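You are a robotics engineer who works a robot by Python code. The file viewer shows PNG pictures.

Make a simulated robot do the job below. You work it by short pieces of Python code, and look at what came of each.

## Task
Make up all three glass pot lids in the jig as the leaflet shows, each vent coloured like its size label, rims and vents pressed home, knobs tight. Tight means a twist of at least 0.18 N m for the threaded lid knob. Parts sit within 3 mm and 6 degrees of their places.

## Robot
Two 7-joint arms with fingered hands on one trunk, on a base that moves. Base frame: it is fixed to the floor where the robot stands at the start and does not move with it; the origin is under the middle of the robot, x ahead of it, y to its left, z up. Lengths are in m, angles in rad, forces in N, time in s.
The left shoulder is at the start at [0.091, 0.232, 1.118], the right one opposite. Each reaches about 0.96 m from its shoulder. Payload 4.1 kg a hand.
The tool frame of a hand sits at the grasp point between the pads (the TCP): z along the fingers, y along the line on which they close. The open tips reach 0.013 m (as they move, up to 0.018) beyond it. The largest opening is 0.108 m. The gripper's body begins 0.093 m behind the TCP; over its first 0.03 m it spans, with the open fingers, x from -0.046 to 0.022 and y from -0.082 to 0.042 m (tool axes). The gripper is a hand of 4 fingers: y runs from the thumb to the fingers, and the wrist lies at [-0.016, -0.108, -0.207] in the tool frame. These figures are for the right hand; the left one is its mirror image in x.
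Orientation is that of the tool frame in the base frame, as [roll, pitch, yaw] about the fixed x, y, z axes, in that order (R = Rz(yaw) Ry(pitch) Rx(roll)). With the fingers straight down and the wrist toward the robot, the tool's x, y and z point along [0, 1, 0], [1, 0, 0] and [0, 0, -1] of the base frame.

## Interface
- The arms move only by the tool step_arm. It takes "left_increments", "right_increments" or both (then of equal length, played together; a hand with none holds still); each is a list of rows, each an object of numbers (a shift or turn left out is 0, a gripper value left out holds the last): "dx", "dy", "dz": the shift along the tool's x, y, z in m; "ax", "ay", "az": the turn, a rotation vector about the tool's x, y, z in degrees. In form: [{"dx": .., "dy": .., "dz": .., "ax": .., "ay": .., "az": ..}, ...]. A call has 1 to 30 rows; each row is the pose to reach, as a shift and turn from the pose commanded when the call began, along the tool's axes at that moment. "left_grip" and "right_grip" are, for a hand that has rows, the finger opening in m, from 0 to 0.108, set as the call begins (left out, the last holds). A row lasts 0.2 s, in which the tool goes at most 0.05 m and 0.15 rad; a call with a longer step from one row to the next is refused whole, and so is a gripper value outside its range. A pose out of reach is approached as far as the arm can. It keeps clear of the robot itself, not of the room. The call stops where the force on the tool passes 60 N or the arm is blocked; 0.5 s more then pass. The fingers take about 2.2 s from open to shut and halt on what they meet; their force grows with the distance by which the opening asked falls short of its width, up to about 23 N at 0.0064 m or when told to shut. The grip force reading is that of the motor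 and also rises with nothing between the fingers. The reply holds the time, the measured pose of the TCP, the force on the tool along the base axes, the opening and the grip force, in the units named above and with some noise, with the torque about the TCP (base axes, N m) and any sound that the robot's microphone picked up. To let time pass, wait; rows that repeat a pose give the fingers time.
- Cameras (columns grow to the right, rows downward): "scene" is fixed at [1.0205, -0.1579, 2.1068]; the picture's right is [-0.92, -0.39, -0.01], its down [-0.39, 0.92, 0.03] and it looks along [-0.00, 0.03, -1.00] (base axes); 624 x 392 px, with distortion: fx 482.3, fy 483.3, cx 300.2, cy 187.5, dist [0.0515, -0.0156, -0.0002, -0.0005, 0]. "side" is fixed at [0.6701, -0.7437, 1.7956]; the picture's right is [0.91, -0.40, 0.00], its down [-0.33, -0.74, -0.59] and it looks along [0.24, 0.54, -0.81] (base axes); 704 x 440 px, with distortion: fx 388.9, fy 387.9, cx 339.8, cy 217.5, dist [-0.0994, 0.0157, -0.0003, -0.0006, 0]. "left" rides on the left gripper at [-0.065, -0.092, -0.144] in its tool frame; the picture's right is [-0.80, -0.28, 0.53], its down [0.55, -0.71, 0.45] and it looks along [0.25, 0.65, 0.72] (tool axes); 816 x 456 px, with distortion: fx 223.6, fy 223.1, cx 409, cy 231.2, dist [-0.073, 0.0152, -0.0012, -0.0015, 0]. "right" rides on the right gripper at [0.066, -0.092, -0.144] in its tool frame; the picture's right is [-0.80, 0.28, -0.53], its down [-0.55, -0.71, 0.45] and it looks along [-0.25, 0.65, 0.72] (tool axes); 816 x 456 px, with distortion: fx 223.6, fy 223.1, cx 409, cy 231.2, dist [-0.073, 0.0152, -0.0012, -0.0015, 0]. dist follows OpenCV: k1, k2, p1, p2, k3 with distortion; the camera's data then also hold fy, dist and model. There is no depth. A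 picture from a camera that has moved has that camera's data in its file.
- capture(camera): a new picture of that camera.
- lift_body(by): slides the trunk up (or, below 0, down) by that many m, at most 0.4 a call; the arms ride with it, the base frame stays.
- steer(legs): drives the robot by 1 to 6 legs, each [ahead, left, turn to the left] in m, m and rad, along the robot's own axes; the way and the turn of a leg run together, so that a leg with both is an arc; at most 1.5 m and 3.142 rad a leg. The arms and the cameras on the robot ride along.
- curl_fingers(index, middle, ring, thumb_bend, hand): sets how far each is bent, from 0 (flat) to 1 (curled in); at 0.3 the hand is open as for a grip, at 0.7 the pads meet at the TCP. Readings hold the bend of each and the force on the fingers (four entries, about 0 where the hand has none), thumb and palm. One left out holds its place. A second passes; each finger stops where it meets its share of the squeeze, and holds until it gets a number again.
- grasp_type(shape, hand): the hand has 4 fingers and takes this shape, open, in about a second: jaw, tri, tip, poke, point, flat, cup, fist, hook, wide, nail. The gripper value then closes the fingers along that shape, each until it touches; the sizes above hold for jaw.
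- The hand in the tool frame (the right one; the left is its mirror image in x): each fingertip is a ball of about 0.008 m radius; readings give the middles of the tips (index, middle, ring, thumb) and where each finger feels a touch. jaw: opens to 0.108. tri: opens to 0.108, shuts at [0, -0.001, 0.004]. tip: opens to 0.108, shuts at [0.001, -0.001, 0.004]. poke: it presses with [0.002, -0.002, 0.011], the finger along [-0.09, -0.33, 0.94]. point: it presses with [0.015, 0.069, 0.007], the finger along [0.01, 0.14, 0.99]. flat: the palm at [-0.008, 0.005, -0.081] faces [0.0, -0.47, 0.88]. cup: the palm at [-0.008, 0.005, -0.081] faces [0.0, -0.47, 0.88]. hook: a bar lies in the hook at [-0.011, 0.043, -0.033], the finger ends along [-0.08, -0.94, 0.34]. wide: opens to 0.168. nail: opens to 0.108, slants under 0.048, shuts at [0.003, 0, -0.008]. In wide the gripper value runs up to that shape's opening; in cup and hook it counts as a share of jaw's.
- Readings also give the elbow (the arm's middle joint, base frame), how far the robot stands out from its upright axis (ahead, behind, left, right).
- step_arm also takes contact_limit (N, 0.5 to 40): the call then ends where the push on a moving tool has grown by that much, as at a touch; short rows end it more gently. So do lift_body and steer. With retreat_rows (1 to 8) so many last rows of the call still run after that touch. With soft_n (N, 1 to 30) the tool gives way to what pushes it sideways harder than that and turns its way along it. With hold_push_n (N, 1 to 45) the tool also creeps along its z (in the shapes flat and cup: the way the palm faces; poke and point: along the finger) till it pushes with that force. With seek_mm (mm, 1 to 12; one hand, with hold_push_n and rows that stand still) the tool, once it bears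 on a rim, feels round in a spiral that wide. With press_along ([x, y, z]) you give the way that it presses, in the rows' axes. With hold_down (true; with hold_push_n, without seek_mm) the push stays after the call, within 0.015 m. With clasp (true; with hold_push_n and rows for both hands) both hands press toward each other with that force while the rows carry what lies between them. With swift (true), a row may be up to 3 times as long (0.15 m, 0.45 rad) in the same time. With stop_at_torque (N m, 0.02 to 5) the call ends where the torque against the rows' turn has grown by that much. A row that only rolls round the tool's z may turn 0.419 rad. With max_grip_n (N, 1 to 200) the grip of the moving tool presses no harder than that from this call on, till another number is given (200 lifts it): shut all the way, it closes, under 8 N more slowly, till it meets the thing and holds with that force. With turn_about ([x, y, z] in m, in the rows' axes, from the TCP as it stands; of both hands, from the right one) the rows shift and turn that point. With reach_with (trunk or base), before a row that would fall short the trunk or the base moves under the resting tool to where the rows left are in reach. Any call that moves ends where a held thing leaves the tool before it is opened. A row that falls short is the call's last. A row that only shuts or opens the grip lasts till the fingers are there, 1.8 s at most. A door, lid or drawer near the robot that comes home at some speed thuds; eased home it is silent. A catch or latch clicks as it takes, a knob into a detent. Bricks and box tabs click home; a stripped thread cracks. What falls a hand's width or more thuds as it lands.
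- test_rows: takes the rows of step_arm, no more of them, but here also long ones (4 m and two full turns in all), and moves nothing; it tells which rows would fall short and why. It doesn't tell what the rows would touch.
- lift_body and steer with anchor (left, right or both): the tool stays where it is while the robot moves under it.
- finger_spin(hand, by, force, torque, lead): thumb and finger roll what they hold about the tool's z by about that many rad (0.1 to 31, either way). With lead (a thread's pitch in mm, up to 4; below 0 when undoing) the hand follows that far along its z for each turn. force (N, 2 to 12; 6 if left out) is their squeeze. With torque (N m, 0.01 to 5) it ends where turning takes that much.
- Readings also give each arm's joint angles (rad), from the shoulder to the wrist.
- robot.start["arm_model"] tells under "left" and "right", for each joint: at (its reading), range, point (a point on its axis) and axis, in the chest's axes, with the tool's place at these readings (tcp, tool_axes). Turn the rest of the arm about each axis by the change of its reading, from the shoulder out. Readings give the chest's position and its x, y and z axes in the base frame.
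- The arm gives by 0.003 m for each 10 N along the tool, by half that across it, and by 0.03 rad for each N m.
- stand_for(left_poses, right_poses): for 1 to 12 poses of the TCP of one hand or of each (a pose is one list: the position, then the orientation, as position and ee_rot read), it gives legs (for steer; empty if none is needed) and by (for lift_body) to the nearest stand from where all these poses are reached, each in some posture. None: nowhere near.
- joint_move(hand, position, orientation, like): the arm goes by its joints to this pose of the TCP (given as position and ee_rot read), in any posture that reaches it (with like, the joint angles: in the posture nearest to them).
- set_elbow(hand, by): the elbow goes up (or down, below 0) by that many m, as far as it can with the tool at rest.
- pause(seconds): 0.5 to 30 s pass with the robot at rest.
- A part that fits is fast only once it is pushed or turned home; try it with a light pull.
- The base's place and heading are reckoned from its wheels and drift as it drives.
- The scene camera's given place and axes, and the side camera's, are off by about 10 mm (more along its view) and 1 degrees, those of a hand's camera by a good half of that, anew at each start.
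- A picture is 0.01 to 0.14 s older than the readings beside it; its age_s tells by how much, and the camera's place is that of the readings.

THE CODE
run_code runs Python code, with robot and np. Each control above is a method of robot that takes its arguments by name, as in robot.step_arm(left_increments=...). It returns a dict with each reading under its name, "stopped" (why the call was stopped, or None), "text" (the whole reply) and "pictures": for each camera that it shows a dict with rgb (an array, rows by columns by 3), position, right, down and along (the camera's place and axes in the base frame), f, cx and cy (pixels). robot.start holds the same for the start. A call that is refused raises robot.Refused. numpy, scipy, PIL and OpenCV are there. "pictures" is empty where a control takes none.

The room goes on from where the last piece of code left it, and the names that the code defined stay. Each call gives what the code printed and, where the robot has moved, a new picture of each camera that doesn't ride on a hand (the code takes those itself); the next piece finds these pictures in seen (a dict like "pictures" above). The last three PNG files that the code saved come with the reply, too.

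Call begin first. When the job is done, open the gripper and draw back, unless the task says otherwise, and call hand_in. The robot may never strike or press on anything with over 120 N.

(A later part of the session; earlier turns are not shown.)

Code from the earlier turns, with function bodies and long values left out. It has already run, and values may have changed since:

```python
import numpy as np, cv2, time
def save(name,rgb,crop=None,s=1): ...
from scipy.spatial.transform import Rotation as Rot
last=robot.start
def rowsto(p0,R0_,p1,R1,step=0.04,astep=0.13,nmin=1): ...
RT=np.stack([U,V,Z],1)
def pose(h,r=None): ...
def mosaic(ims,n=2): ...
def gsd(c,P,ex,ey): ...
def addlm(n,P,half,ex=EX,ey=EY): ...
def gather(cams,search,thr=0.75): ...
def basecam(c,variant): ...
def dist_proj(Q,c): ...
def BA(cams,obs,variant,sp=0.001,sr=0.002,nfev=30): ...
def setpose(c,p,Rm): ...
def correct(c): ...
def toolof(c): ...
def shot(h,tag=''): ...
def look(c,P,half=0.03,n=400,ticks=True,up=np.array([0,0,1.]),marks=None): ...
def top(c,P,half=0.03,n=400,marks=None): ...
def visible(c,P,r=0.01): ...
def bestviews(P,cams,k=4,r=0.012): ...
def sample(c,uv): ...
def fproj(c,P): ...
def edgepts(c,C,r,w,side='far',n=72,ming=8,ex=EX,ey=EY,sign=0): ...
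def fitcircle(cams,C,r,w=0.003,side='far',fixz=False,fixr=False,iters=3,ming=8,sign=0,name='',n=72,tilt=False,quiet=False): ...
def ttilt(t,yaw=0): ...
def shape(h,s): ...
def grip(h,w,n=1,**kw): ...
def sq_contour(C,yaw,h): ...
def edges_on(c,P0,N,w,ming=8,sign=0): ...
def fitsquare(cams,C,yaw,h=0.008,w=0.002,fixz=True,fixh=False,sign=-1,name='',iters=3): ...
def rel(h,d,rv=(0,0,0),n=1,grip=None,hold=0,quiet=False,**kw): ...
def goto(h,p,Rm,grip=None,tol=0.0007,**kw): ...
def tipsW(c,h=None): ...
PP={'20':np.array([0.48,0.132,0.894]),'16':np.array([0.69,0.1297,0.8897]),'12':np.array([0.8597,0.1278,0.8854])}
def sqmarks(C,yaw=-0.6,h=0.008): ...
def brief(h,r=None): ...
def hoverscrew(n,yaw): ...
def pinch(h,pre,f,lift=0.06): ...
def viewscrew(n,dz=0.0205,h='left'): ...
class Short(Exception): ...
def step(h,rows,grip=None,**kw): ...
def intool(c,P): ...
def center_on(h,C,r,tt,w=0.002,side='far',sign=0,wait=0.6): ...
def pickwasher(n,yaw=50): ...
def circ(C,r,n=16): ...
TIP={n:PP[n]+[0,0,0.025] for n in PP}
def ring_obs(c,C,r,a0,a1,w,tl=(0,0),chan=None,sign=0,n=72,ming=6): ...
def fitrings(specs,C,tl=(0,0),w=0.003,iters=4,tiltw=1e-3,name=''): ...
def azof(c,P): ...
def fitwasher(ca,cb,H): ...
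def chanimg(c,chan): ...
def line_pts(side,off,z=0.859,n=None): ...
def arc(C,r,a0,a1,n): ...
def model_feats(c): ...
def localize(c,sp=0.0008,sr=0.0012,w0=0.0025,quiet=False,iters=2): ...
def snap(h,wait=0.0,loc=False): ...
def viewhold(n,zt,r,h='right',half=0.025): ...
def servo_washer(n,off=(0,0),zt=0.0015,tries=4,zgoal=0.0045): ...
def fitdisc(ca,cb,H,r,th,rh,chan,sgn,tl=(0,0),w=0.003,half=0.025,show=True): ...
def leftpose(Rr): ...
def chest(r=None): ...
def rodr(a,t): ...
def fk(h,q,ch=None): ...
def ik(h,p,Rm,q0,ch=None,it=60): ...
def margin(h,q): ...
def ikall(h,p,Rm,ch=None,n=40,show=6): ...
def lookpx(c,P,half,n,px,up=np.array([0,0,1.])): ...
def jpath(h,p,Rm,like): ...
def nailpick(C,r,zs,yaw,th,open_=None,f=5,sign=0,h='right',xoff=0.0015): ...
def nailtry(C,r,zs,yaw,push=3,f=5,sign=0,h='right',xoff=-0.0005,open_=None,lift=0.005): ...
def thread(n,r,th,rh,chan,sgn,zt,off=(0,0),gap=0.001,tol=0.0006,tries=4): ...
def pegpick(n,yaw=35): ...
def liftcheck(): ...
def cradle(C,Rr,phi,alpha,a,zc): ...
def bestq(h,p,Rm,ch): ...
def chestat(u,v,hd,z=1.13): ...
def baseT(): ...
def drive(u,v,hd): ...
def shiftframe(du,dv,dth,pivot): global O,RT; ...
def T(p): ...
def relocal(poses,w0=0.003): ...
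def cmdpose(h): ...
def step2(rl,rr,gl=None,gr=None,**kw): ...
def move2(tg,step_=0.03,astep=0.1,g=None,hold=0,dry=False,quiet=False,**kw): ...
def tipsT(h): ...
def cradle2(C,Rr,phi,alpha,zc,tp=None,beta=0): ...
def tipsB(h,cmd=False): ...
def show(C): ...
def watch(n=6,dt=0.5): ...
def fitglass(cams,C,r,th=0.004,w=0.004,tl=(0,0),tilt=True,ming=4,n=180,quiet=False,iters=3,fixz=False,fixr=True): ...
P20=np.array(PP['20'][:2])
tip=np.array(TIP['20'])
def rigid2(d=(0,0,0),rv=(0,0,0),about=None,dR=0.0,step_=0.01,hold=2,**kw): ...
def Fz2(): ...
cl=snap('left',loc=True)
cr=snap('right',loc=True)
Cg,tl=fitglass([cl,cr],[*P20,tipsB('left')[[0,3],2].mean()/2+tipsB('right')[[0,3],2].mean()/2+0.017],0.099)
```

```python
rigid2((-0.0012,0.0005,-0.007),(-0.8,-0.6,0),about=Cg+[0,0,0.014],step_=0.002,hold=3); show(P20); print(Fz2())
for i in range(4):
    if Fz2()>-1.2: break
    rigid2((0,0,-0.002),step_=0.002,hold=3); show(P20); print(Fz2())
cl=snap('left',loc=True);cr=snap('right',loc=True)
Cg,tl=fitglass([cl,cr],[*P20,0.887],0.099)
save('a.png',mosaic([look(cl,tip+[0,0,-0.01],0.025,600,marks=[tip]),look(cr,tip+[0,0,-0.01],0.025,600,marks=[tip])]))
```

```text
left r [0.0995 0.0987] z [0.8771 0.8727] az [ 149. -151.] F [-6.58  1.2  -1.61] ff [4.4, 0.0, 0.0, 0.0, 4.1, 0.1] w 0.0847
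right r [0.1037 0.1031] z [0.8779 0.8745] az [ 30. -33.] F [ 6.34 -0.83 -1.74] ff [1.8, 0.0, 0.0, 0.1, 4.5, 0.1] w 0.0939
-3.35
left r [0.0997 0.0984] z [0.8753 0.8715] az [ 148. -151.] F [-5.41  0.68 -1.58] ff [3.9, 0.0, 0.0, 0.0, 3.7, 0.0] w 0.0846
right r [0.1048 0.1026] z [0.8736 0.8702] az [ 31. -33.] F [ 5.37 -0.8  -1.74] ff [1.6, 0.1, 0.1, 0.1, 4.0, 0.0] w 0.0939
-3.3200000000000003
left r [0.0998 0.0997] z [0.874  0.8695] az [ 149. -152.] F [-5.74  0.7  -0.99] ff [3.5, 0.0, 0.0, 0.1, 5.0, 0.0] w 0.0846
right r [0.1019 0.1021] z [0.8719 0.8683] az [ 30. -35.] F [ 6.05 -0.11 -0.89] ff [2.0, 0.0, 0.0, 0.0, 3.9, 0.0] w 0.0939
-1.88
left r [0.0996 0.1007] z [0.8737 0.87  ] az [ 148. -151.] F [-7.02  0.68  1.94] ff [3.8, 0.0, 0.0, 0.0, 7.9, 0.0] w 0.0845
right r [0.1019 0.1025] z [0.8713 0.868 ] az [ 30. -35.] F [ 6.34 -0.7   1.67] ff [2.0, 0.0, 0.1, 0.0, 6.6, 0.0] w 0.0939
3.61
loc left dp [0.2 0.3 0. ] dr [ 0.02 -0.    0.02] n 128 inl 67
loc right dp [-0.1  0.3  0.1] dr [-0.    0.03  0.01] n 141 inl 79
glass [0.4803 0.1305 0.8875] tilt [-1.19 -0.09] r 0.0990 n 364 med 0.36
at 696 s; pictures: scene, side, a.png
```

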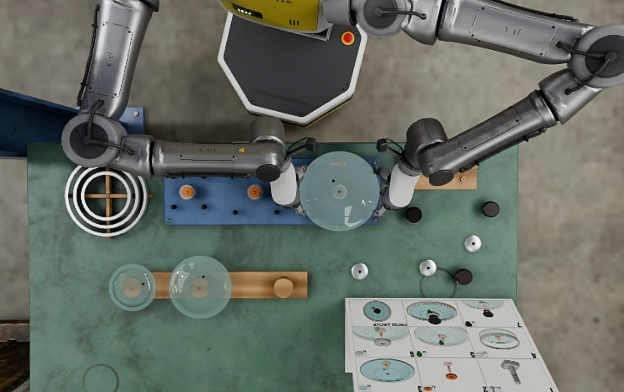

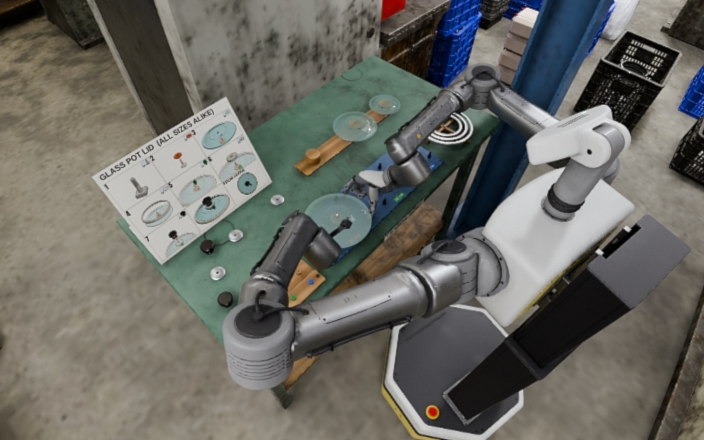

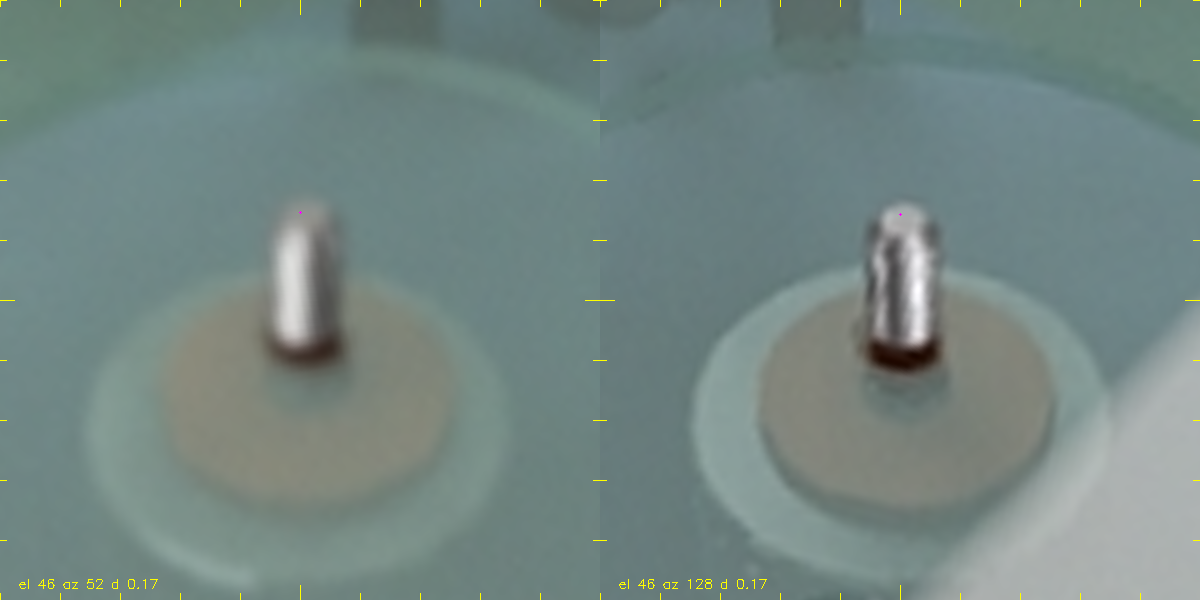

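```python
rigid2((0,0,0.001),dR=0.004,step_=0.001,hold=3); show(P20)
rigid2((0,0,0.001),dR=0.010,step_=0.003,hold=2); show(P20)
rigid2((0,0,0.035),dR=0.004,step_=0.01,hold=2); show(P20)
cl=snap('left',loc=True);cr=snap('right',loc=True)
for cs in([cl],[cr],[cl,cr]): Cg,tl=fitglass(cs,[*P20,0.886],0.099)
save('a.png',mosaic([look(cl,[*P20,0.885],0.12,600),look(cr,[*P20,0.885],0.12,600)]))
```

```text
left r [0.1026 0.1013] z [0.871  0.8683] az [ 150. -153.] F [-1.3   0.22  0.11] ff [2.0, 0.1, 0.0, 0.1, 2.6, 0.0] w 0.0811
right r [0.1044 0.1029] z [0.8724 0.869 ] az [ 31. -33.] F [ 1.09 -0.4  -0.2 ] ff [0.3, 0.1, 0.1, 0.0, 2.7, 0.0] w 0.0943
left t 698.5 p [0.3895 0.1348 0.8769] ori [  1.75 -22.57   0.97] F [ 0.3 -0.7  0.9] T [0.02 0.   0.01] w 0.0965 gf 0.1 stop stopped in row 4 (right hand): the held thing left the tool; the commanded pose is now the measured one
right t 698.5 p [0.5696 0.1298 0.8768] ori [ 1.92 21.43 -4.65] F [ 0.8 -0.6 -0.3] T [-0.03  0.01 -0.04] w 0.0942 gf 0.0 stop stopped in row 4 (right hand): the held thing left the tool; the commanded pose is now the measured one
Traceback (most recent call last):
  File "code112", line 2, in <module>
    rigid2((0,0,0.001),dR=0.010,step_=0.003,hold=2); show(P20)
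    ~~~~~~^^^^^^^^^^^^^^^^^^^^^^^^^^^^^^^^^^^^^^^^^
  File "code108", line 9, in rigid2
    return move2(tg,step_,0.04,hold=hold,quiet=True,**kw)
  File "code95", line 27, in move2
    r=step2(rows['left'],rows['right'],g,g,**kw)
  File "code95", line 15, in step2
    if r['stopped'] and 'contact_limit' not in kw: brief('left');brief('right');raise Short(r['stopped'])
                                                                                ^^^^^^^^^^^^^^^^^^^^^^^^^
Short: stopped in row 4 (right hand): the held thing left the tool; the commanded pose is now the measured one
at 698 s; pictures: scene, side
```

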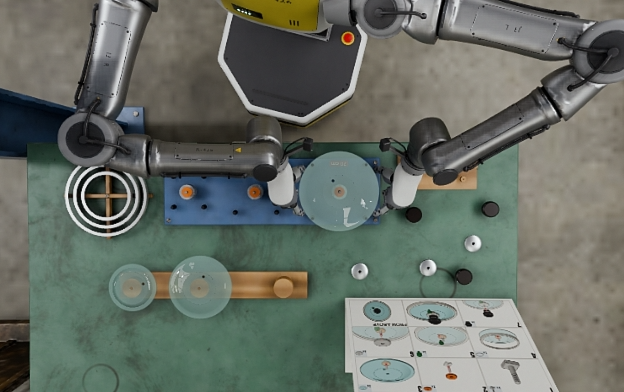

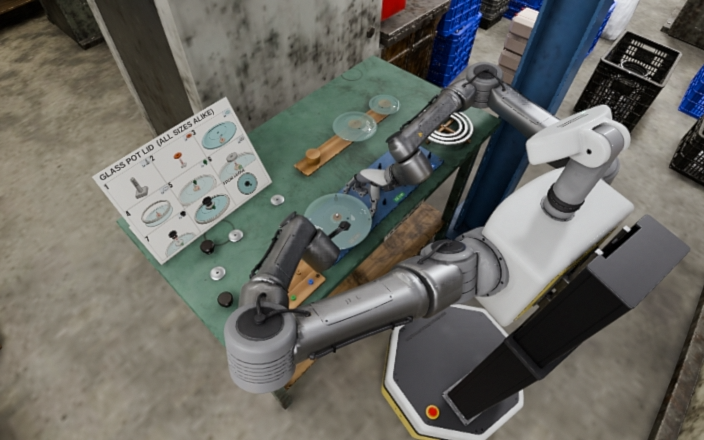

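```python
show(P20)
rigid2((0,0,0.001),dR=0.009,step_=0.003,hold=2); show(P20)
rigid2((0,0,0.035),dR=0.004,step_=0.01,hold=2); show(P20)
cl=snap('left',loc=True);cr=snap('right',loc=True)
for cs in([cl],[cr],[cl,cr]): Cg,tl=fitglass(cs,[*P20,0.886],0.099)
save('a.png',mosaic([look(cl,[*P20,0.885],0.12,600),look(cr,[*P20,0.885],0.12,600)]))
```

```text
left r [0.1066 0.1071] z [0.8738 0.8699] az [ 147. -151.] F [ 0.26 -0.66  0.9 ] ff [0.0, 0.0, 0.0, 0.0, 0.0, 0.1] w 0.0965
right r [0.1073 0.1057] z [0.875  0.8701] az [ 29. -32.] F [ 0.84 -0.58 -0.3 ] ff [0.1, 0.1, 0.0, 0.0, 0.0, 0.1] w 0.0942
left r [0.1139 0.1148] z [0.8747 0.8708] az [ 150. -153.] F [-0.12  0.21  0.13] ff [0.0, 0.0, 0.1, 0.0, 0.0, 0.0] w 0.0966
right r [0.1142 0.1128] z [0.8768 0.8719] az [ 27. -30.] F [ 0.27 -0.31 -0.1 ] ff [0.0, 0.0, 0.0, 0.0, 0.0, 0.1] w 0.0942
left r [0.1173 0.1188] z [0.9115 0.9076] az [ 151. -153.] F [ 0.22 -0.26  0.01] ff [0.1, 0.1, 0.0, 0.0, 0.1, 0.1] w 0.0966
right r [0.1185 0.1179] z [0.9106 0.9061] az [ 26. -29.] F [-0.27 -0.18  0.27] ff [0.1, 0.0, 0.0, 0.0, 0.0, 0.0] w 0.0942
loc left dp [ 0.7  0.  -0.2] dr [0.03 0.05 0.03] n 171 inl 82
loc right dp [0.2 0.4 0.5] dr [0.03 0.03 0.1 ] n 157 inl 95
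glass [0.4808 0.1305 0.8866] tilt [0.02 0.13] r 0.0990 n 191 med 0.21
glass [0.4812 0.1304 0.8865] tilt [0.45 0.15] r 0.0990 n 193 med 0.12
glass [0.4811 0.1304 0.8865] tilt [0.43 0.14] r 0.0990 n 377 med 0.20
at 701 s; pictures: scene, side, a.png
```

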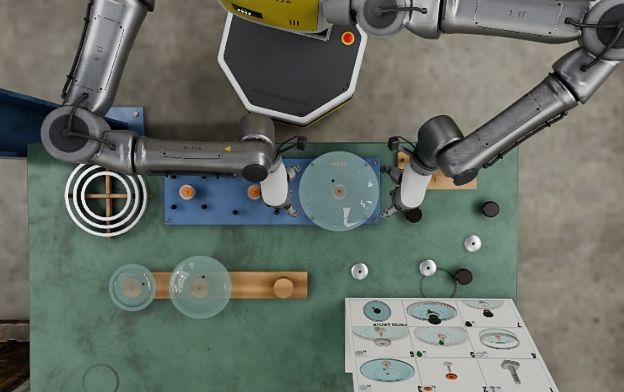

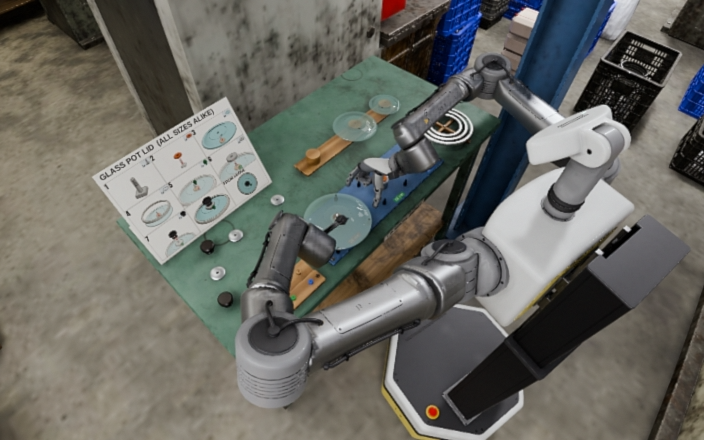

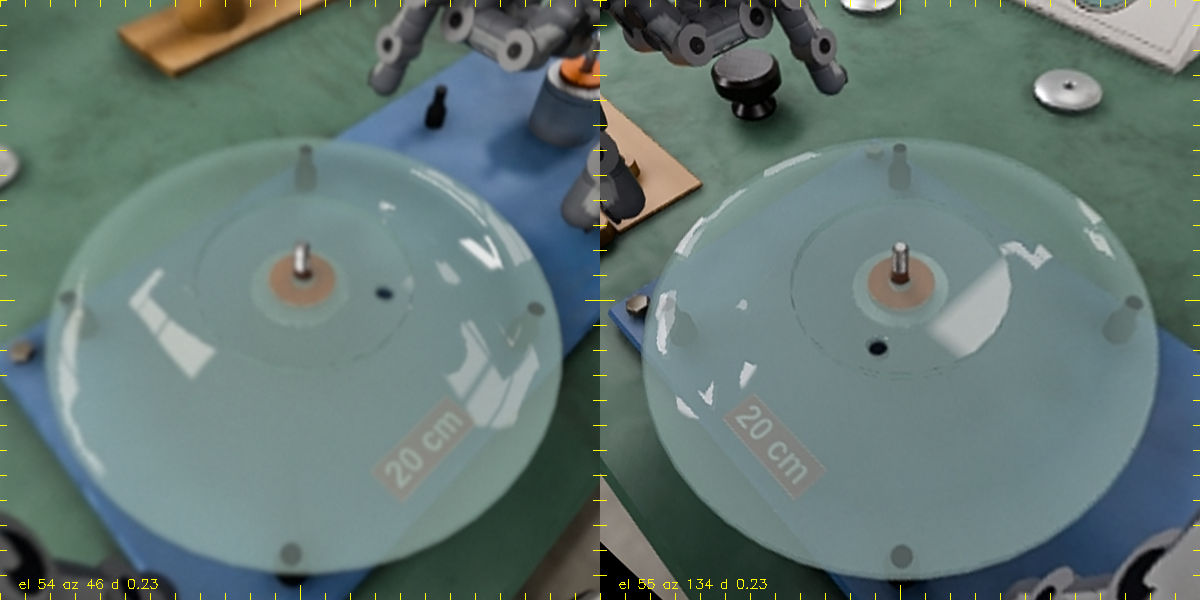

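```python
TP={'left':(np.array([0.0002,0.0545,0.0049]),np.array([0.0063,-0.0545,0.0025])),'right':(np.array([0.0002,0.0545,0.005]),np.array([-0.0058,-0.0548,0.0028]))}
move2(cradle2(P20,0.115,-4,22,0.965,TP),0.02,0.05,quiet=True)
GC=np.array([0.8323,0.368]); P16=np.array(PP['16'][:2])
for phi in(-15,-20,-25):
    print('phi',phi)
    for Cc,z in((GC,0.96),(GC,0.864),(P16,0.93),(P16,0.87)):
        tg=cradle2(Cc,0.083,phi,24,z,TP)
        cur={h:cmdpose(h) for h in tg}
        rows={h:rowsto(*cur[h],*tg[h],9,9,nmin=8) for h in tg}
        t=robot.test_rows(left_increments=rows['left'],right_increments=rows['right'])['text']
        print(Cc,z,t.split('left fingertips')[0][:300])
```

```text
phi -15
[0.8323 0.368 ] 0.96 every row is in reach

[0.8323 0.368 ] 0.864 every row is in reach

[0.69   0.1297] 0.93 every row is in reach

[0.69   0.1297] 0.87 every row is in reach

phi -20
[0.8323 0.368 ] 0.96 every row is in reach

[0.8323 0.368 ] 0.864 every row is in reach

[0.69   0.1297] 0.93 every row is in reach

[0.69   0.1297] 0.87 every row is in reach

phi -25
[0.8323 0.368 ] 0.96 every row is in reach

[0.8323 0.368 ] 0.864 every row is in reach

[0.69   0.1297] 0.93 every row is in reach

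[0.69   0.1297] 0.87 every row is in reach
at 702 s; pictures: scene, side
```

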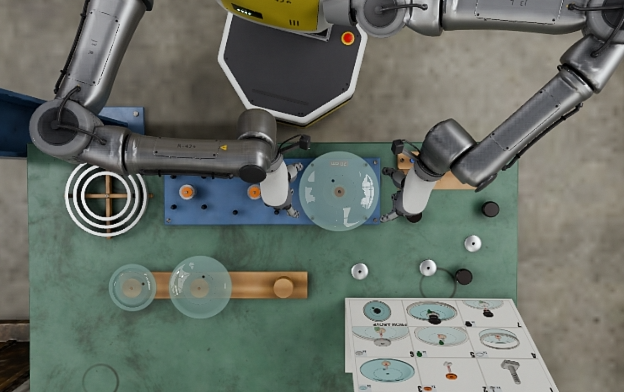

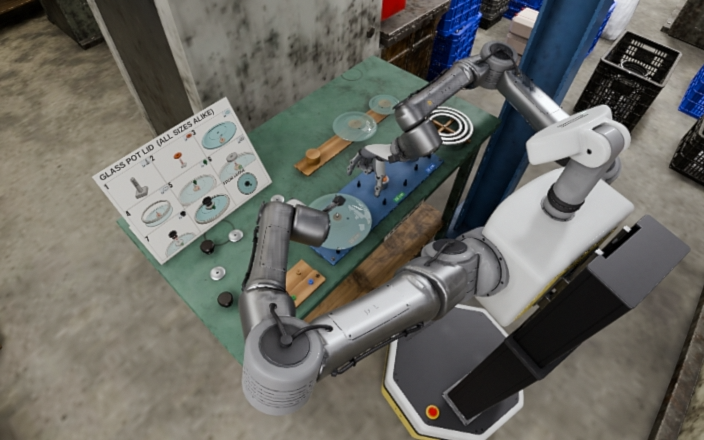

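```python
AL=24;PH=-18
move2(cradle2(GC,0.093,PH,AL,0.965,TP),0.03,0.08,quiet=True)
move2(cradle2(GC,0.091,PH,AL,0.905,TP),0.015,0.08,hold=3,quiet=True); show(GC)
cl=snap('left');cr=snap('right')
for cs in([cl],[cr],[cl,cr]): Cg,tl=fitglass(cs,[*GC,0.879],0.079)
for c in(cl,cr): print(np.linalg.norm(tipsW(c)[[0,3],:2]-Cg[:2],axis=1),tipsW(c)[[0,3],2])
save('a.png',mosaic([look(cl,[*GC,0.885],0.12,600),look(cr,[*GC,0.885],0.12,600)]))
print(last['left_joint angles'],last['right_joint angles'])
```

```text
left r [0.0894 0.0903] z [0.9058 0.9052] az [ 124. -160.] F [-0.08  0.17 -0.05] ff [0.0, 0.0, 0.1, 0.0, 0.0, 0.0] w 0.0966
right r [0.0923 0.0914] z [0.9049 0.9043] az [ 19. -54.] F [-0.12 -0.06  0.01] ff [0.1, 0.1, 0.0, 0.1, 0.0, 0.0] w 0.0942
glass [0.8326 0.3672 0.8789] tilt [ 0.67 -0.39] r 0.0790 n 191 med 0.26
glass [0.833  0.3674 0.8788] tilt [ 0.5  -0.03] r 0.0790 n 193 med 0.18
glass [0.8327 0.3673 0.8787] tilt [ 0.68 -0.3 ] r 0.0790 n 386 med 0.23
[0.0908 0.091 ] [0.905  0.9044]
[0.0923 0.0905] [0.9049 0.9043]
[1.34, 0.731, -1.21, 1.185, -1.847, 0.803, -2.201] [1.365, 0.85, -1.297, 1.285, -1.864, 0.78, -2.046]
at 709 s; pictures: scene, side, a.png
```

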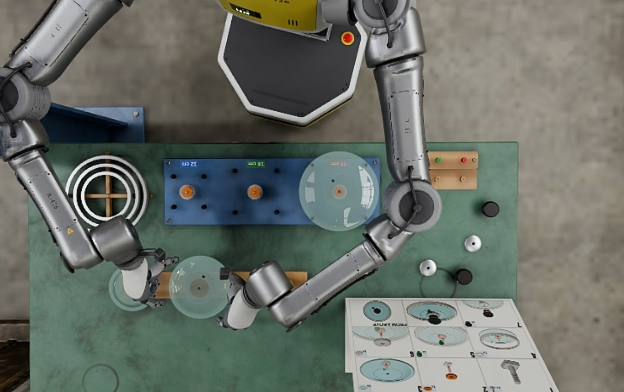

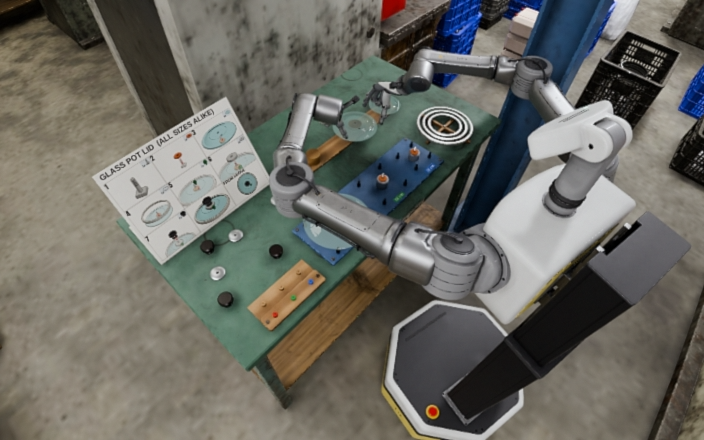

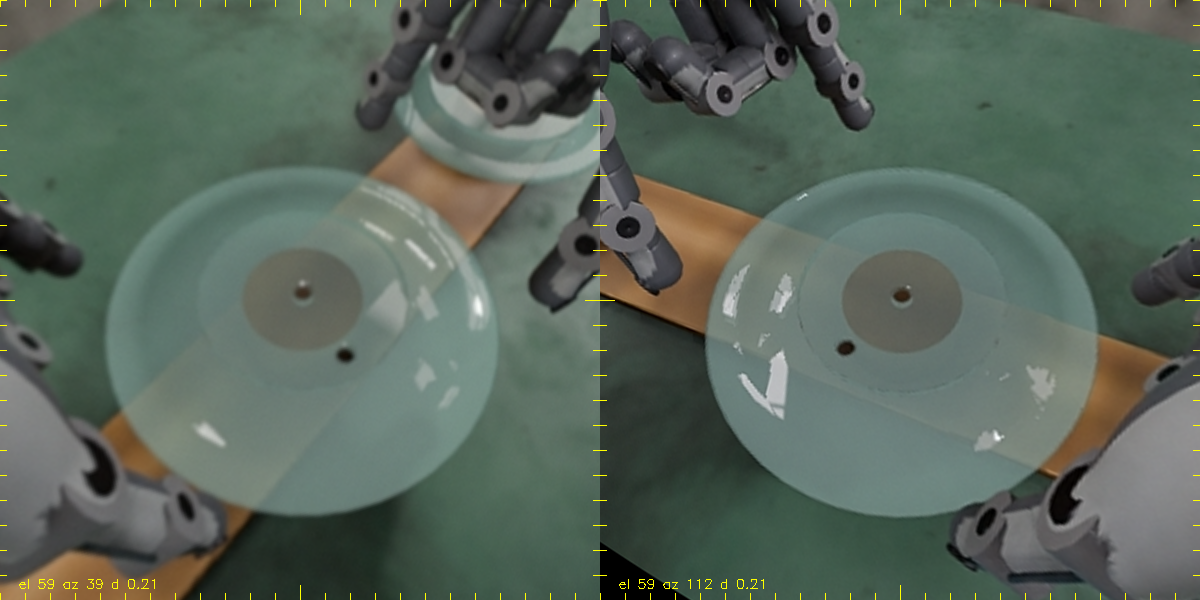

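```python
print('elbow',T(np.array(last['right_elbow'])))
GC=Cg[:2].copy()
move2(cradle2(GC,0.0900,PH,AL,0.875,TP),0.005,0.05,hold=2,contact_limit=2.5,quiet=True); show(GC)
move2(cradle2(GC,0.0880,PH,AL,0.8665,TP),0.003,0.05,hold=3,contact_limit=2.5,quiet=True); show(GC)
def sq():
    e=pose('right')[0]-pose('left')[0]; e[2]=0; e/=np.linalg.norm(e)
    return float((RT.T@np.array(last['right_mean force'])-RT.T@np.array(last['left_mean force']))@e/2)
for RR in np.arange(0.0865,0.079,-0.001):
    move2(cradle2(GC,RR,PH,AL,0.8665,TP),0.001,0.05,hold=3,quiet=True); print('RR',RR,'sq',sq()); show(GC)
    if sq()>4.5: break
watch(3)
cl=snap('left');cr=snap('right')
Cg,tl=fitglass([cl,cr],[*GC,0.879],0.079)
save('a.png',mosaic([look(cl,[*GC,0.885],0.12,600),look(cr,[*GC,0.885],0.12,600)]))
```

```text
elbow [ 1.1236 -0.0763  1.1445]
left r [0.0888 0.0896] z [0.8748 0.8742] az [ 124. -159.] F [-0.19 -0.18 -0.34] ff [0.1, 0.0, 0.0, 0.0, 0.1, 0.0] w 0.0966
right r [0.0903 0.0895] z [0.8753 0.8747] az [ 20. -55.] F [-0.22 -0.    0.22] ff [0.1, 0.1, 0.0, 0.0, 0.0, 0.0] w 0.0942
left r [0.087  0.0874] z [0.8673 0.8667] az [ 123. -159.] F [-0.18 -0.24 -0.15] ff [0.0, 0.1, 0.0, 0.0, 0.0, 0.0] w 0.0966
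right r [0.0886 0.0893] z [0.8672 0.8666] az [ 19. -56.] F [ 0.08  0.42 -0.03] ff [0.0, 0.1, 0.1, 0.1, 0.0, 0.0] w 0.0942
RR 0.0865 sq -0.05042558518210511
left r [0.0866 0.0885] z [0.8682 0.8672] az [ 124. -157.] F [-0.09  0.18  0.34] ff [0.1, 0.0, 0.0, 0.0, 0.0, 0.1] w 0.0927
right r [0.0867 0.0858] z [0.8668 0.8662] az [ 22. -56.] F [-0.21  0.12  0.2 ] ff [0.0, 0.0, 0.0, 0.0, 0.1, 0.0] w 0.0942
RR 0.08549999999999999 sq 0.2406993977183746
left r [0.086  0.0863] z [0.867 0.866] az [ 123. -157.] F [-0.24  0.34  0.12] ff [0.1, 0.0, 0.0, 0.0, 0.0, 0.0] w 0.0927
right r [0.087  0.0851] z [0.8668 0.8662] az [ 22. -56.] F [0.16 0.02 0.12] ff [0.0, 0.0, 0.0, 0.0, 0.1, 0.0] w 0.0942
RR 0.08449999999999999 sq 0.7017389997997253
left r [0.0847 0.0857] z [0.8662 0.8659] az [ 123. -157.] F [-0.43  0.51  0.23] ff [0.7, 0.0, 0.1, 0.0, 0.3, 0.1] w 0.0959
right r [0.0851 0.0857] z [0.8668 0.8659] az [ 22. -58.] F [ 0.65 -0.71  0.11] ff [0.2, 0.0, 0.1, 0.0, 0.3, 0.0] w 0.0949
RR 0.08349999999999999 sq 1.7788694893044568
left r [0.0835 0.0846] z [0.8663 0.8662] az [ 122. -156.] F [-1.43  1.48  0.05] ff [1.6, 0.0, 0.0, 0.1, 0.4, 0.0] w 0.0965
right r [0.0848 0.0845] z [0.8681 0.869 ] az [ 23. -59.] F [ 1.51 -1.03 -0.77] ff [0.7, 0.0, 0.1, 0.0, 1.1, 0.1] w 0.0928
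RR 0.08249999999999999 sq 4.3432516940305925
left r [0.0846 0.0824] z [0.8669 0.8663] az [ 122. -159.] F [-3.97  1.36 -0.04] ff [2.2, 0.1, 0.1, 0.1, 3.5, 0.0] w 0.0928
right r [0.0836 0.0817] z [0.8657 0.8648] az [ 21. -56.] F [ 4.3  -1.32 -0.02] ff [6.1, 0.0, 0.0, 0.1, 5.7, 0.0] w 0.0957
RR 0.08149999999999999 sq 5.964791774614513
left r [0.086  0.0821] z [0.8644 0.8641] az [ 121. -159.] F [-6.07  1.44 -0.13] ff [2.2, 0.0, 0.0, 0.1, 3.0, 0.1] w 0.0914
right r [0.0839 0.0827] z [0.8649 0.8655] az [ 22. -57.] F [ 5.61 -1.26  0.16] ff [2.4, 0.0, 0.0, 0.0, 2.0, 0.0] w 0.0933
721.1 l w0.0914 gf0.2 i0.0545 t-0.0538 ff 3.1 2.6 F[-5.2, 1.2, 0.1] | r w0.0937 gf9.0 i0.0519 t-0.0516 ff 6.4 4.5 F[4.9, -0.9, -0.0] |
721.6 l w0.0914 gf1.0 i0.0545 t-0.0538 ff 2.3 3.0 F[-5.2, 2.1, -0.1] | r w0.0926 gf1.5 i0.0519 t-0.0509 ff 4.0 2.7 F[5.5, -0.3, 0.2] |
722.1 l w0.0914 gf0.4 i0.0545 t-0.0538 ff 2.1 2.9 F[-4.6, 1.2, -0.0] | r w0.0924 gf0.9 i0.0533 t-0.0543 ff 2.7 1.9 F[4.6, -1.3, 0.3] |
glass [0.8324 0.3684 0.8789] tilt [-0.39  0.04] r 0.0790 n 375 med 0.29
at 722 s; pictures: scene, side, a.png
```

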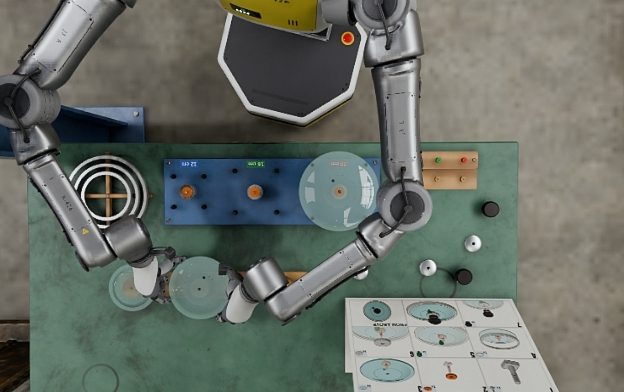

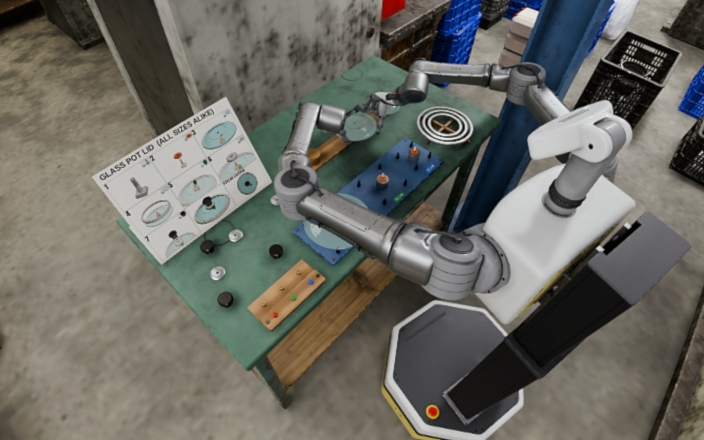

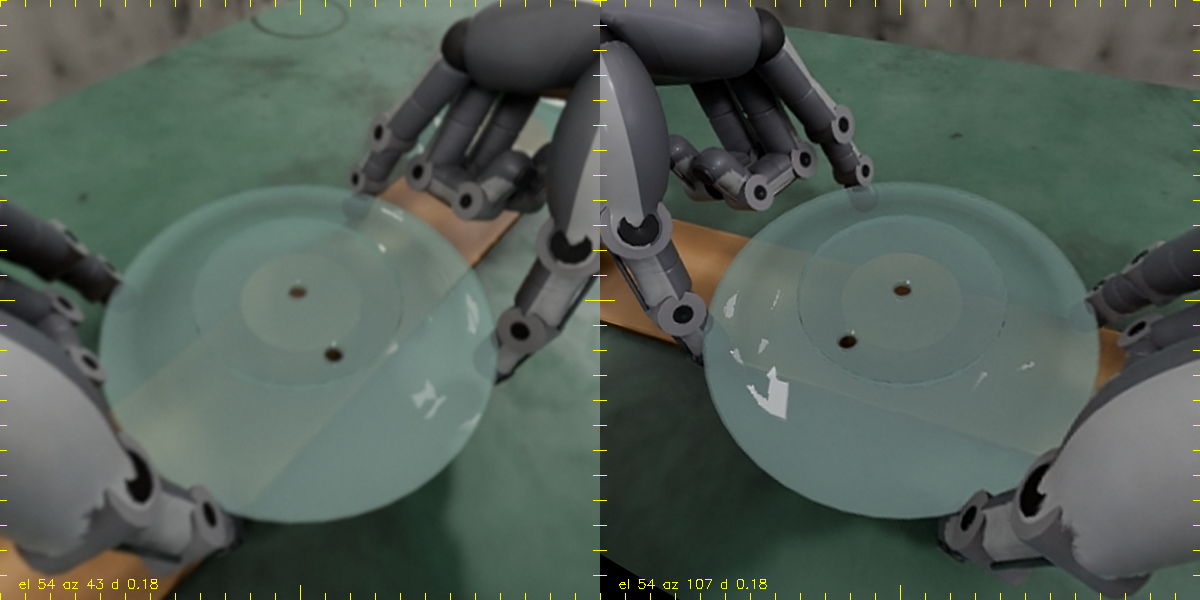

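```python
RR=0.0808
move2(cradle2(GC,RR,PH,AL,0.8725,TP),0.002,0.05,hold=3,quiet=True); show(GC)
watch(5)
cl=snap('left');cr=snap('right')
Cg,tl=fitglass([cl,cr],[*GC,0.885],0.079)
print(last['left_touch'],last['right_touch']) if 'left_touch' in last else None
```

```text
left r [0.0826 0.0816] z [0.8709 0.8707] az [ 121. -156.] F [-5.12  1.37 -1.16] ff [2.6, 0.0, 0.0, 0.1, 2.9, 0.0] w 0.0914
right r [0.0846 0.0842] z [0.8728 0.873 ] az [ 20. -58.] F [ 4.9  -1.55 -0.91] ff [3.7, 0.0, 0.1, 0.0, 2.8, 0.1] w 0.0924
724.5 l w0.0914 gf0.7 i0.0545 t-0.0538 ff 2.5 2.6 F[-5.3, 1.6, -0.6] | r w0.0911 gf1.0 i0.0519 t-0.0543 ff 3.1 2.4 F[5.1, -1.4, -1.3] |
725.0 l w0.0914 gf0.8 i0.0545 t-0.0538 ff 3.0 2.7 F[-4.5, 1.1, -1.2] | r w0.0954 gf4.2 i0.0529 t-0.0538 ff 3.1 2.6 F[4.8, -1.4, -1.0] |
725.5 l w0.0914 gf1.1 i0.0545 t-0.0538 ff 3.0 2.8 F[-5.4, 1.3, -0.8] | r w0.0921 gf1.9 i0.0510 t-0.0521 ff 4.9 4.0 F[5.7, -1.6, -0.8] |
726.0 l w0.0914 gf0.9 i0.0545 t-0.0538 ff 2.6 2.6 F[-4.5, 1.6, -1.3] | r w0.0918 gf0.9 i0.0537 t-0.0543 ff 2.8 2.1 F[4.4, -1.3, -1.0] |
726.5 l w0.0914 gf0.5 i0.0545 t-0.0538 ff 2.4 2.3 F[-4.7, 1.2, -0.8] | r w0.0927 gf0.3 i0.0537 t-0.0554 ff 2.1 1.7 F[4.4, -1.4, -1.1] |
glass [0.8335 0.3665 0.8858] tilt [-0.27 -0.64] r 0.0790 n 367 med 0.28
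[[-0.0057, 0.051, -0.0035], None, None, [-0.0004, -0.0505, -0.008]] [[0.0044, 0.0507, -0.005], None, None, [0.0006, -0.0509, -0.0074]]
at 727 s; pictures: scene, side
```

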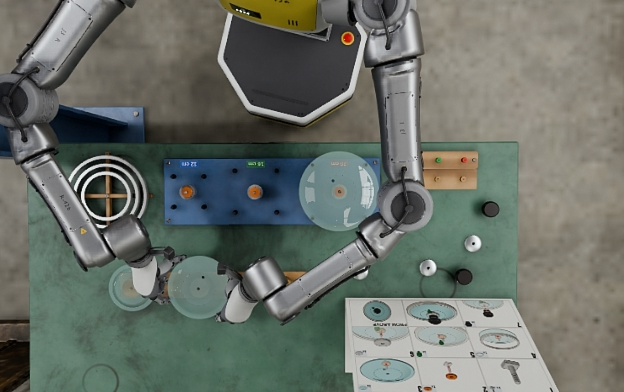

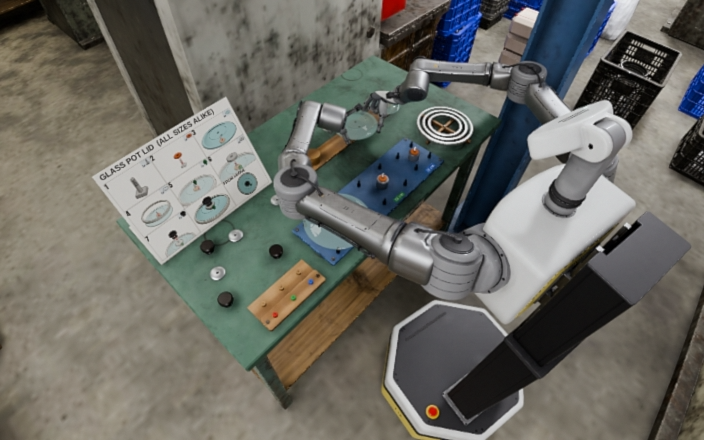

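```python
RR=0.0802
move2(cradle2(GC,RR,PH,AL,0.932,TP),0.012,0.05,hold=2,quiet=True); print(sq(),Fz2())
for k in(1/3,2/3,1):
    Ck=GC+(P16-GC)*k
    move2(cradle2(Ck,RR,PH-3*k,AL,0.932,TP),0.014,0.05,hold=2,quiet=True); print(sq(),Fz2())
    if sq()<3: RR-=0.001
    if sq()>8: RR+=0.0007
PH=-21
move2(cradle2(P16,RR,PH,AL,0.902,TP),0.008,0.05,hold=3,quiet=True); show(P16)
tip=np.array(TIP['16'])
cl=snap('left',loc=True);cr=snap('right',loc=True)
for cs in([cl],[cr],[cl,cr]): Cg,tl=fitglass(cs,[*P16,0.9155],0.079)
save('a.png',mosaic([look(cl,tip+[0,0,0.002],0.025,600,marks=[tip]),look(cr,tip+[0,0,0.002],0.025,600,marks=[tip])]))
save('b.png',mosaic([look(cl,[*P16,0.90],0.12,600),look(cr,[*P16,0.90],0.12,600)]))
```

```text
5.565697148076076 -1.9100000000000001
5.971977883272724 -1.8599999999999999
5.610810115743716 -2.1100000000000003
5.668764660323089 -2.08
left r [0.0832 0.0853] z [0.9036 0.9029] az [ 119. -158.] F [-5.05  2.03 -1.09] ff [2.9, 0.0, 0.0, 0.1, 3.0, 0.0] w 0.0918
right r [0.0812 0.0833] z [0.9023 0.9022] az [ 21. -65.] F [ 5.19 -1.41 -0.79] ff [3.1, 0.0, 0.1, 0.0, 2.6, 0.1] w 0.0922
loc left dp [-0.   0.4  0.8] dr [ 0.03 -0.01  0.03] n 155 inl 81
loc right dp [0.2 0.1 0.8] dr [ 0.04 -0.01  0.05] n 165 inl 95
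glass [0.6881 0.1281 0.9186] tilt [-1.26  0.42] r 0.0790 n 191 med 0.32
glass [0.6883 0.1284 0.9181] tilt [-1.21 -0.05] r 0.0790 n 176 med 0.16
glass [0.6882 0.1283 0.9181] tilt [-1.16 -0.05] r 0.0790 n 365 med 0.26
at 736 s; pictures: scene, side, a.png, b.png
```

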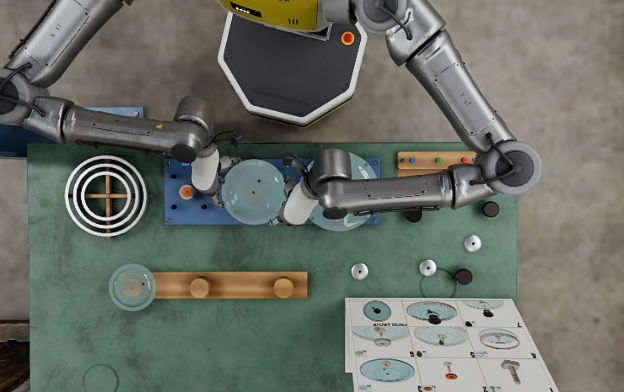

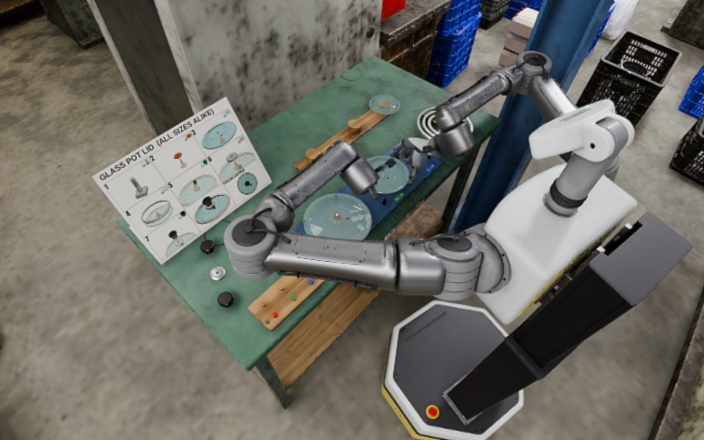

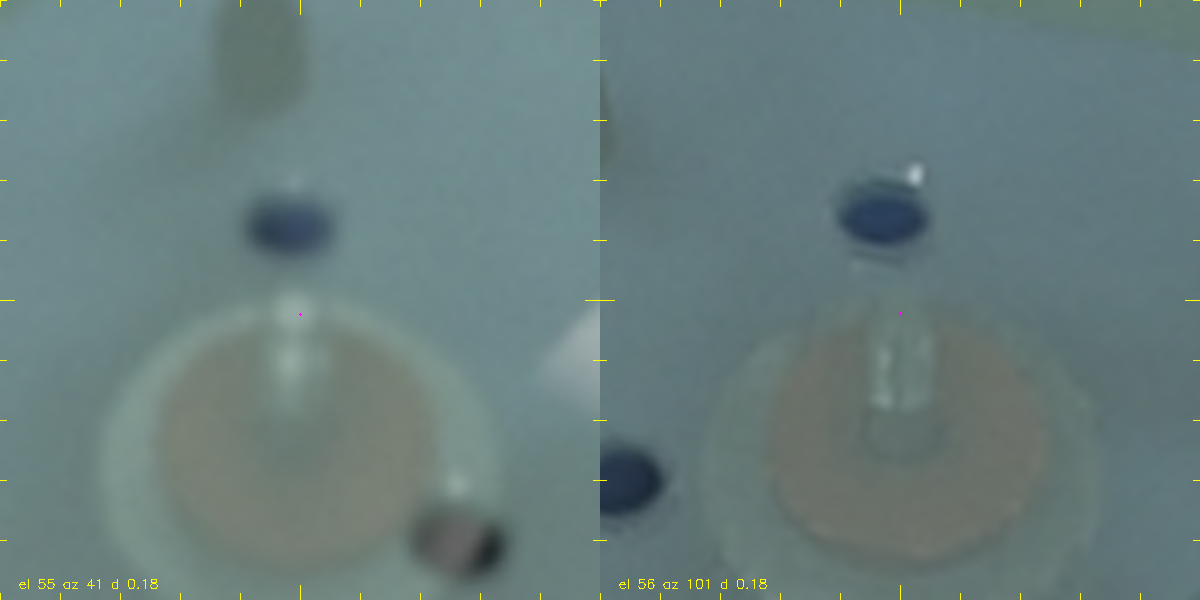

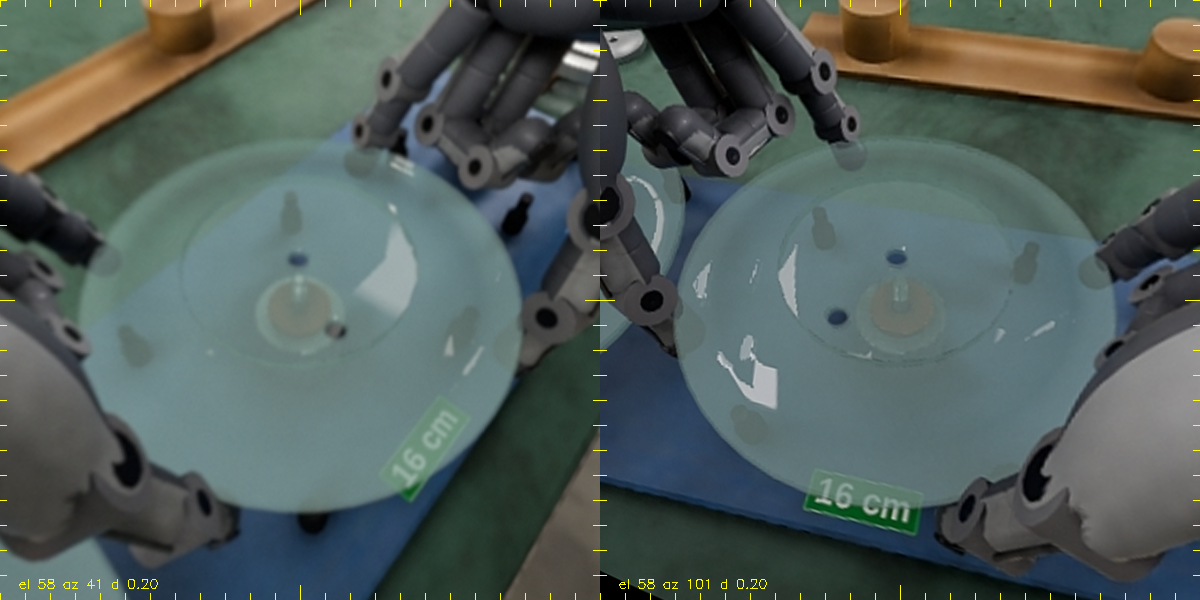

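```python
rigid2((0.0015,0.0008,-0.009),(0.5,0,0),about=Cg+[0,0,0.01],step_=0.003,hold=3); print(sq(),Fz2())
def lookhole(P,r,zt):
    global cl,cr,Cg,tl
    cl=snap('left',loc=True);cr=snap('right',loc=True)
    Cg,tl=fitglass([cl,cr],[*P,zt],r)
    save('a.png',mosaic([look(cl,tip+[0,0,-0.002],0.025,600,marks=[tip]),look(cr,tip+[0,0,-0.002],0.025,600,marks=[tip])]))
lookhole(P16,0.079,0.909)
```

```text
7.002252222072884 -1.79
loc left dp [-0.7 -0.1 -0.6] dr [ 0.02  0.05 -0.02] n 140 inl 79
loc right dp [ 0.1 -0.2 -0. ] dr [ 0.03 -0.02  0.12] n 160 inl 99
glass [0.6908 0.1299 0.9086] tilt [-0.41  0.74] r 0.0790 n 359 med 0.23
at 738 s; pictures: scene, side, a.png
```

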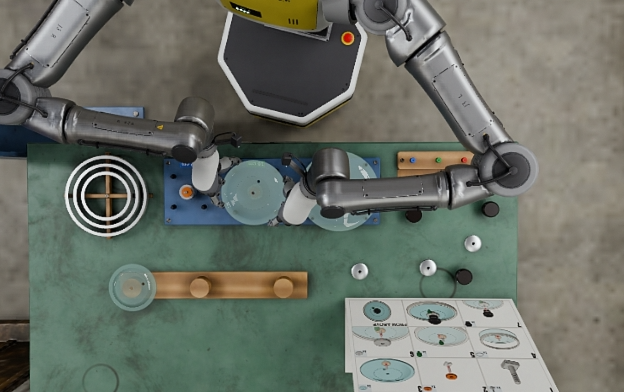

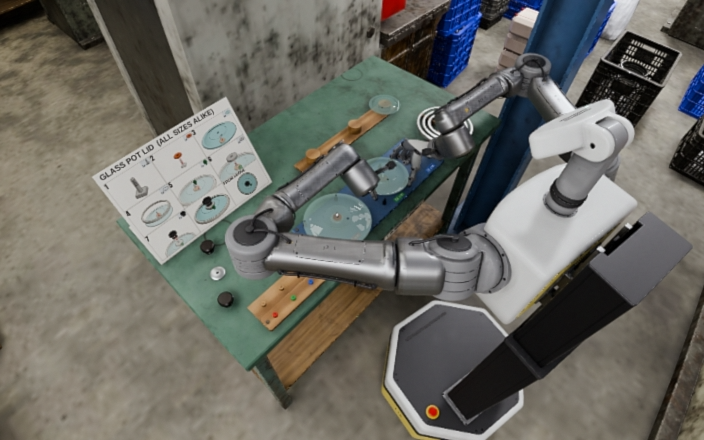

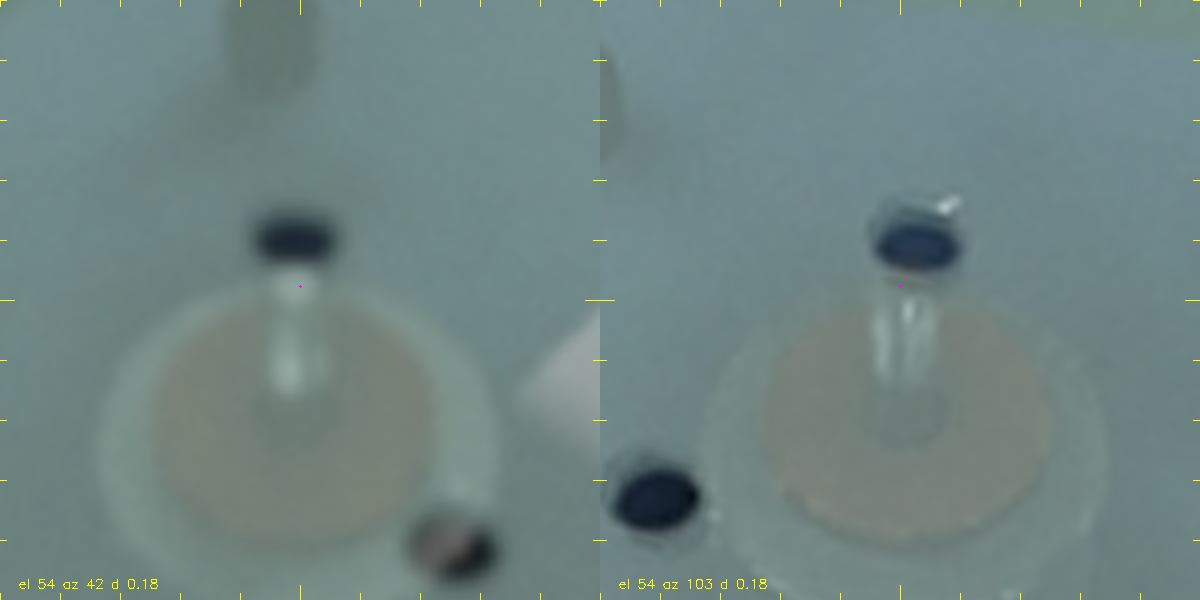

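```python
rigid2((-0.0007,-0.0006,-0.005),step_=0.002,hold=3); print(sq(),Fz2())
if Fz2()<-0.8:
    rigid2((0,0,-0.005),step_=0.002,hold=3); print(sq(),Fz2())
show(P16)
lookhole(P16,0.079,(tipsB('left')[[0,3],2].mean()+tipsB('right')[[0,3],2].mean())/2+0.0157)
```

```text
6.649578268500878 -2.08
5.930698529384414 -1.87
left r [0.0848 0.0827] z [0.8864 0.8845] az [ 117. -159.] F [-5.36  2.56 -0.76] ff [3.7, 0.0, 0.0, 0.0, 3.3, 0.0] w 0.0918
right r [0.0834 0.0836] z [0.8844 0.8836] az [ 21. -64.] F [ 5.33 -2.67 -1.11] ff [3.3, 0.0, 0.0, 0.0, 3.5, 0.0] w 0.0923
loc left dp [-0.7  0.   0.4] dr [0.03 0.09 0.04] n 125 inl 65
loc right dp [-0.3  0.1 -0.1] dr [0.02 0.   0.07] n 157 inl 93
glass [0.6895 0.1296 0.8992] tilt [-0.61  0.63] r 0.0790 n 367 med 0.22
at 740 s; pictures: scene, side, a.png
```

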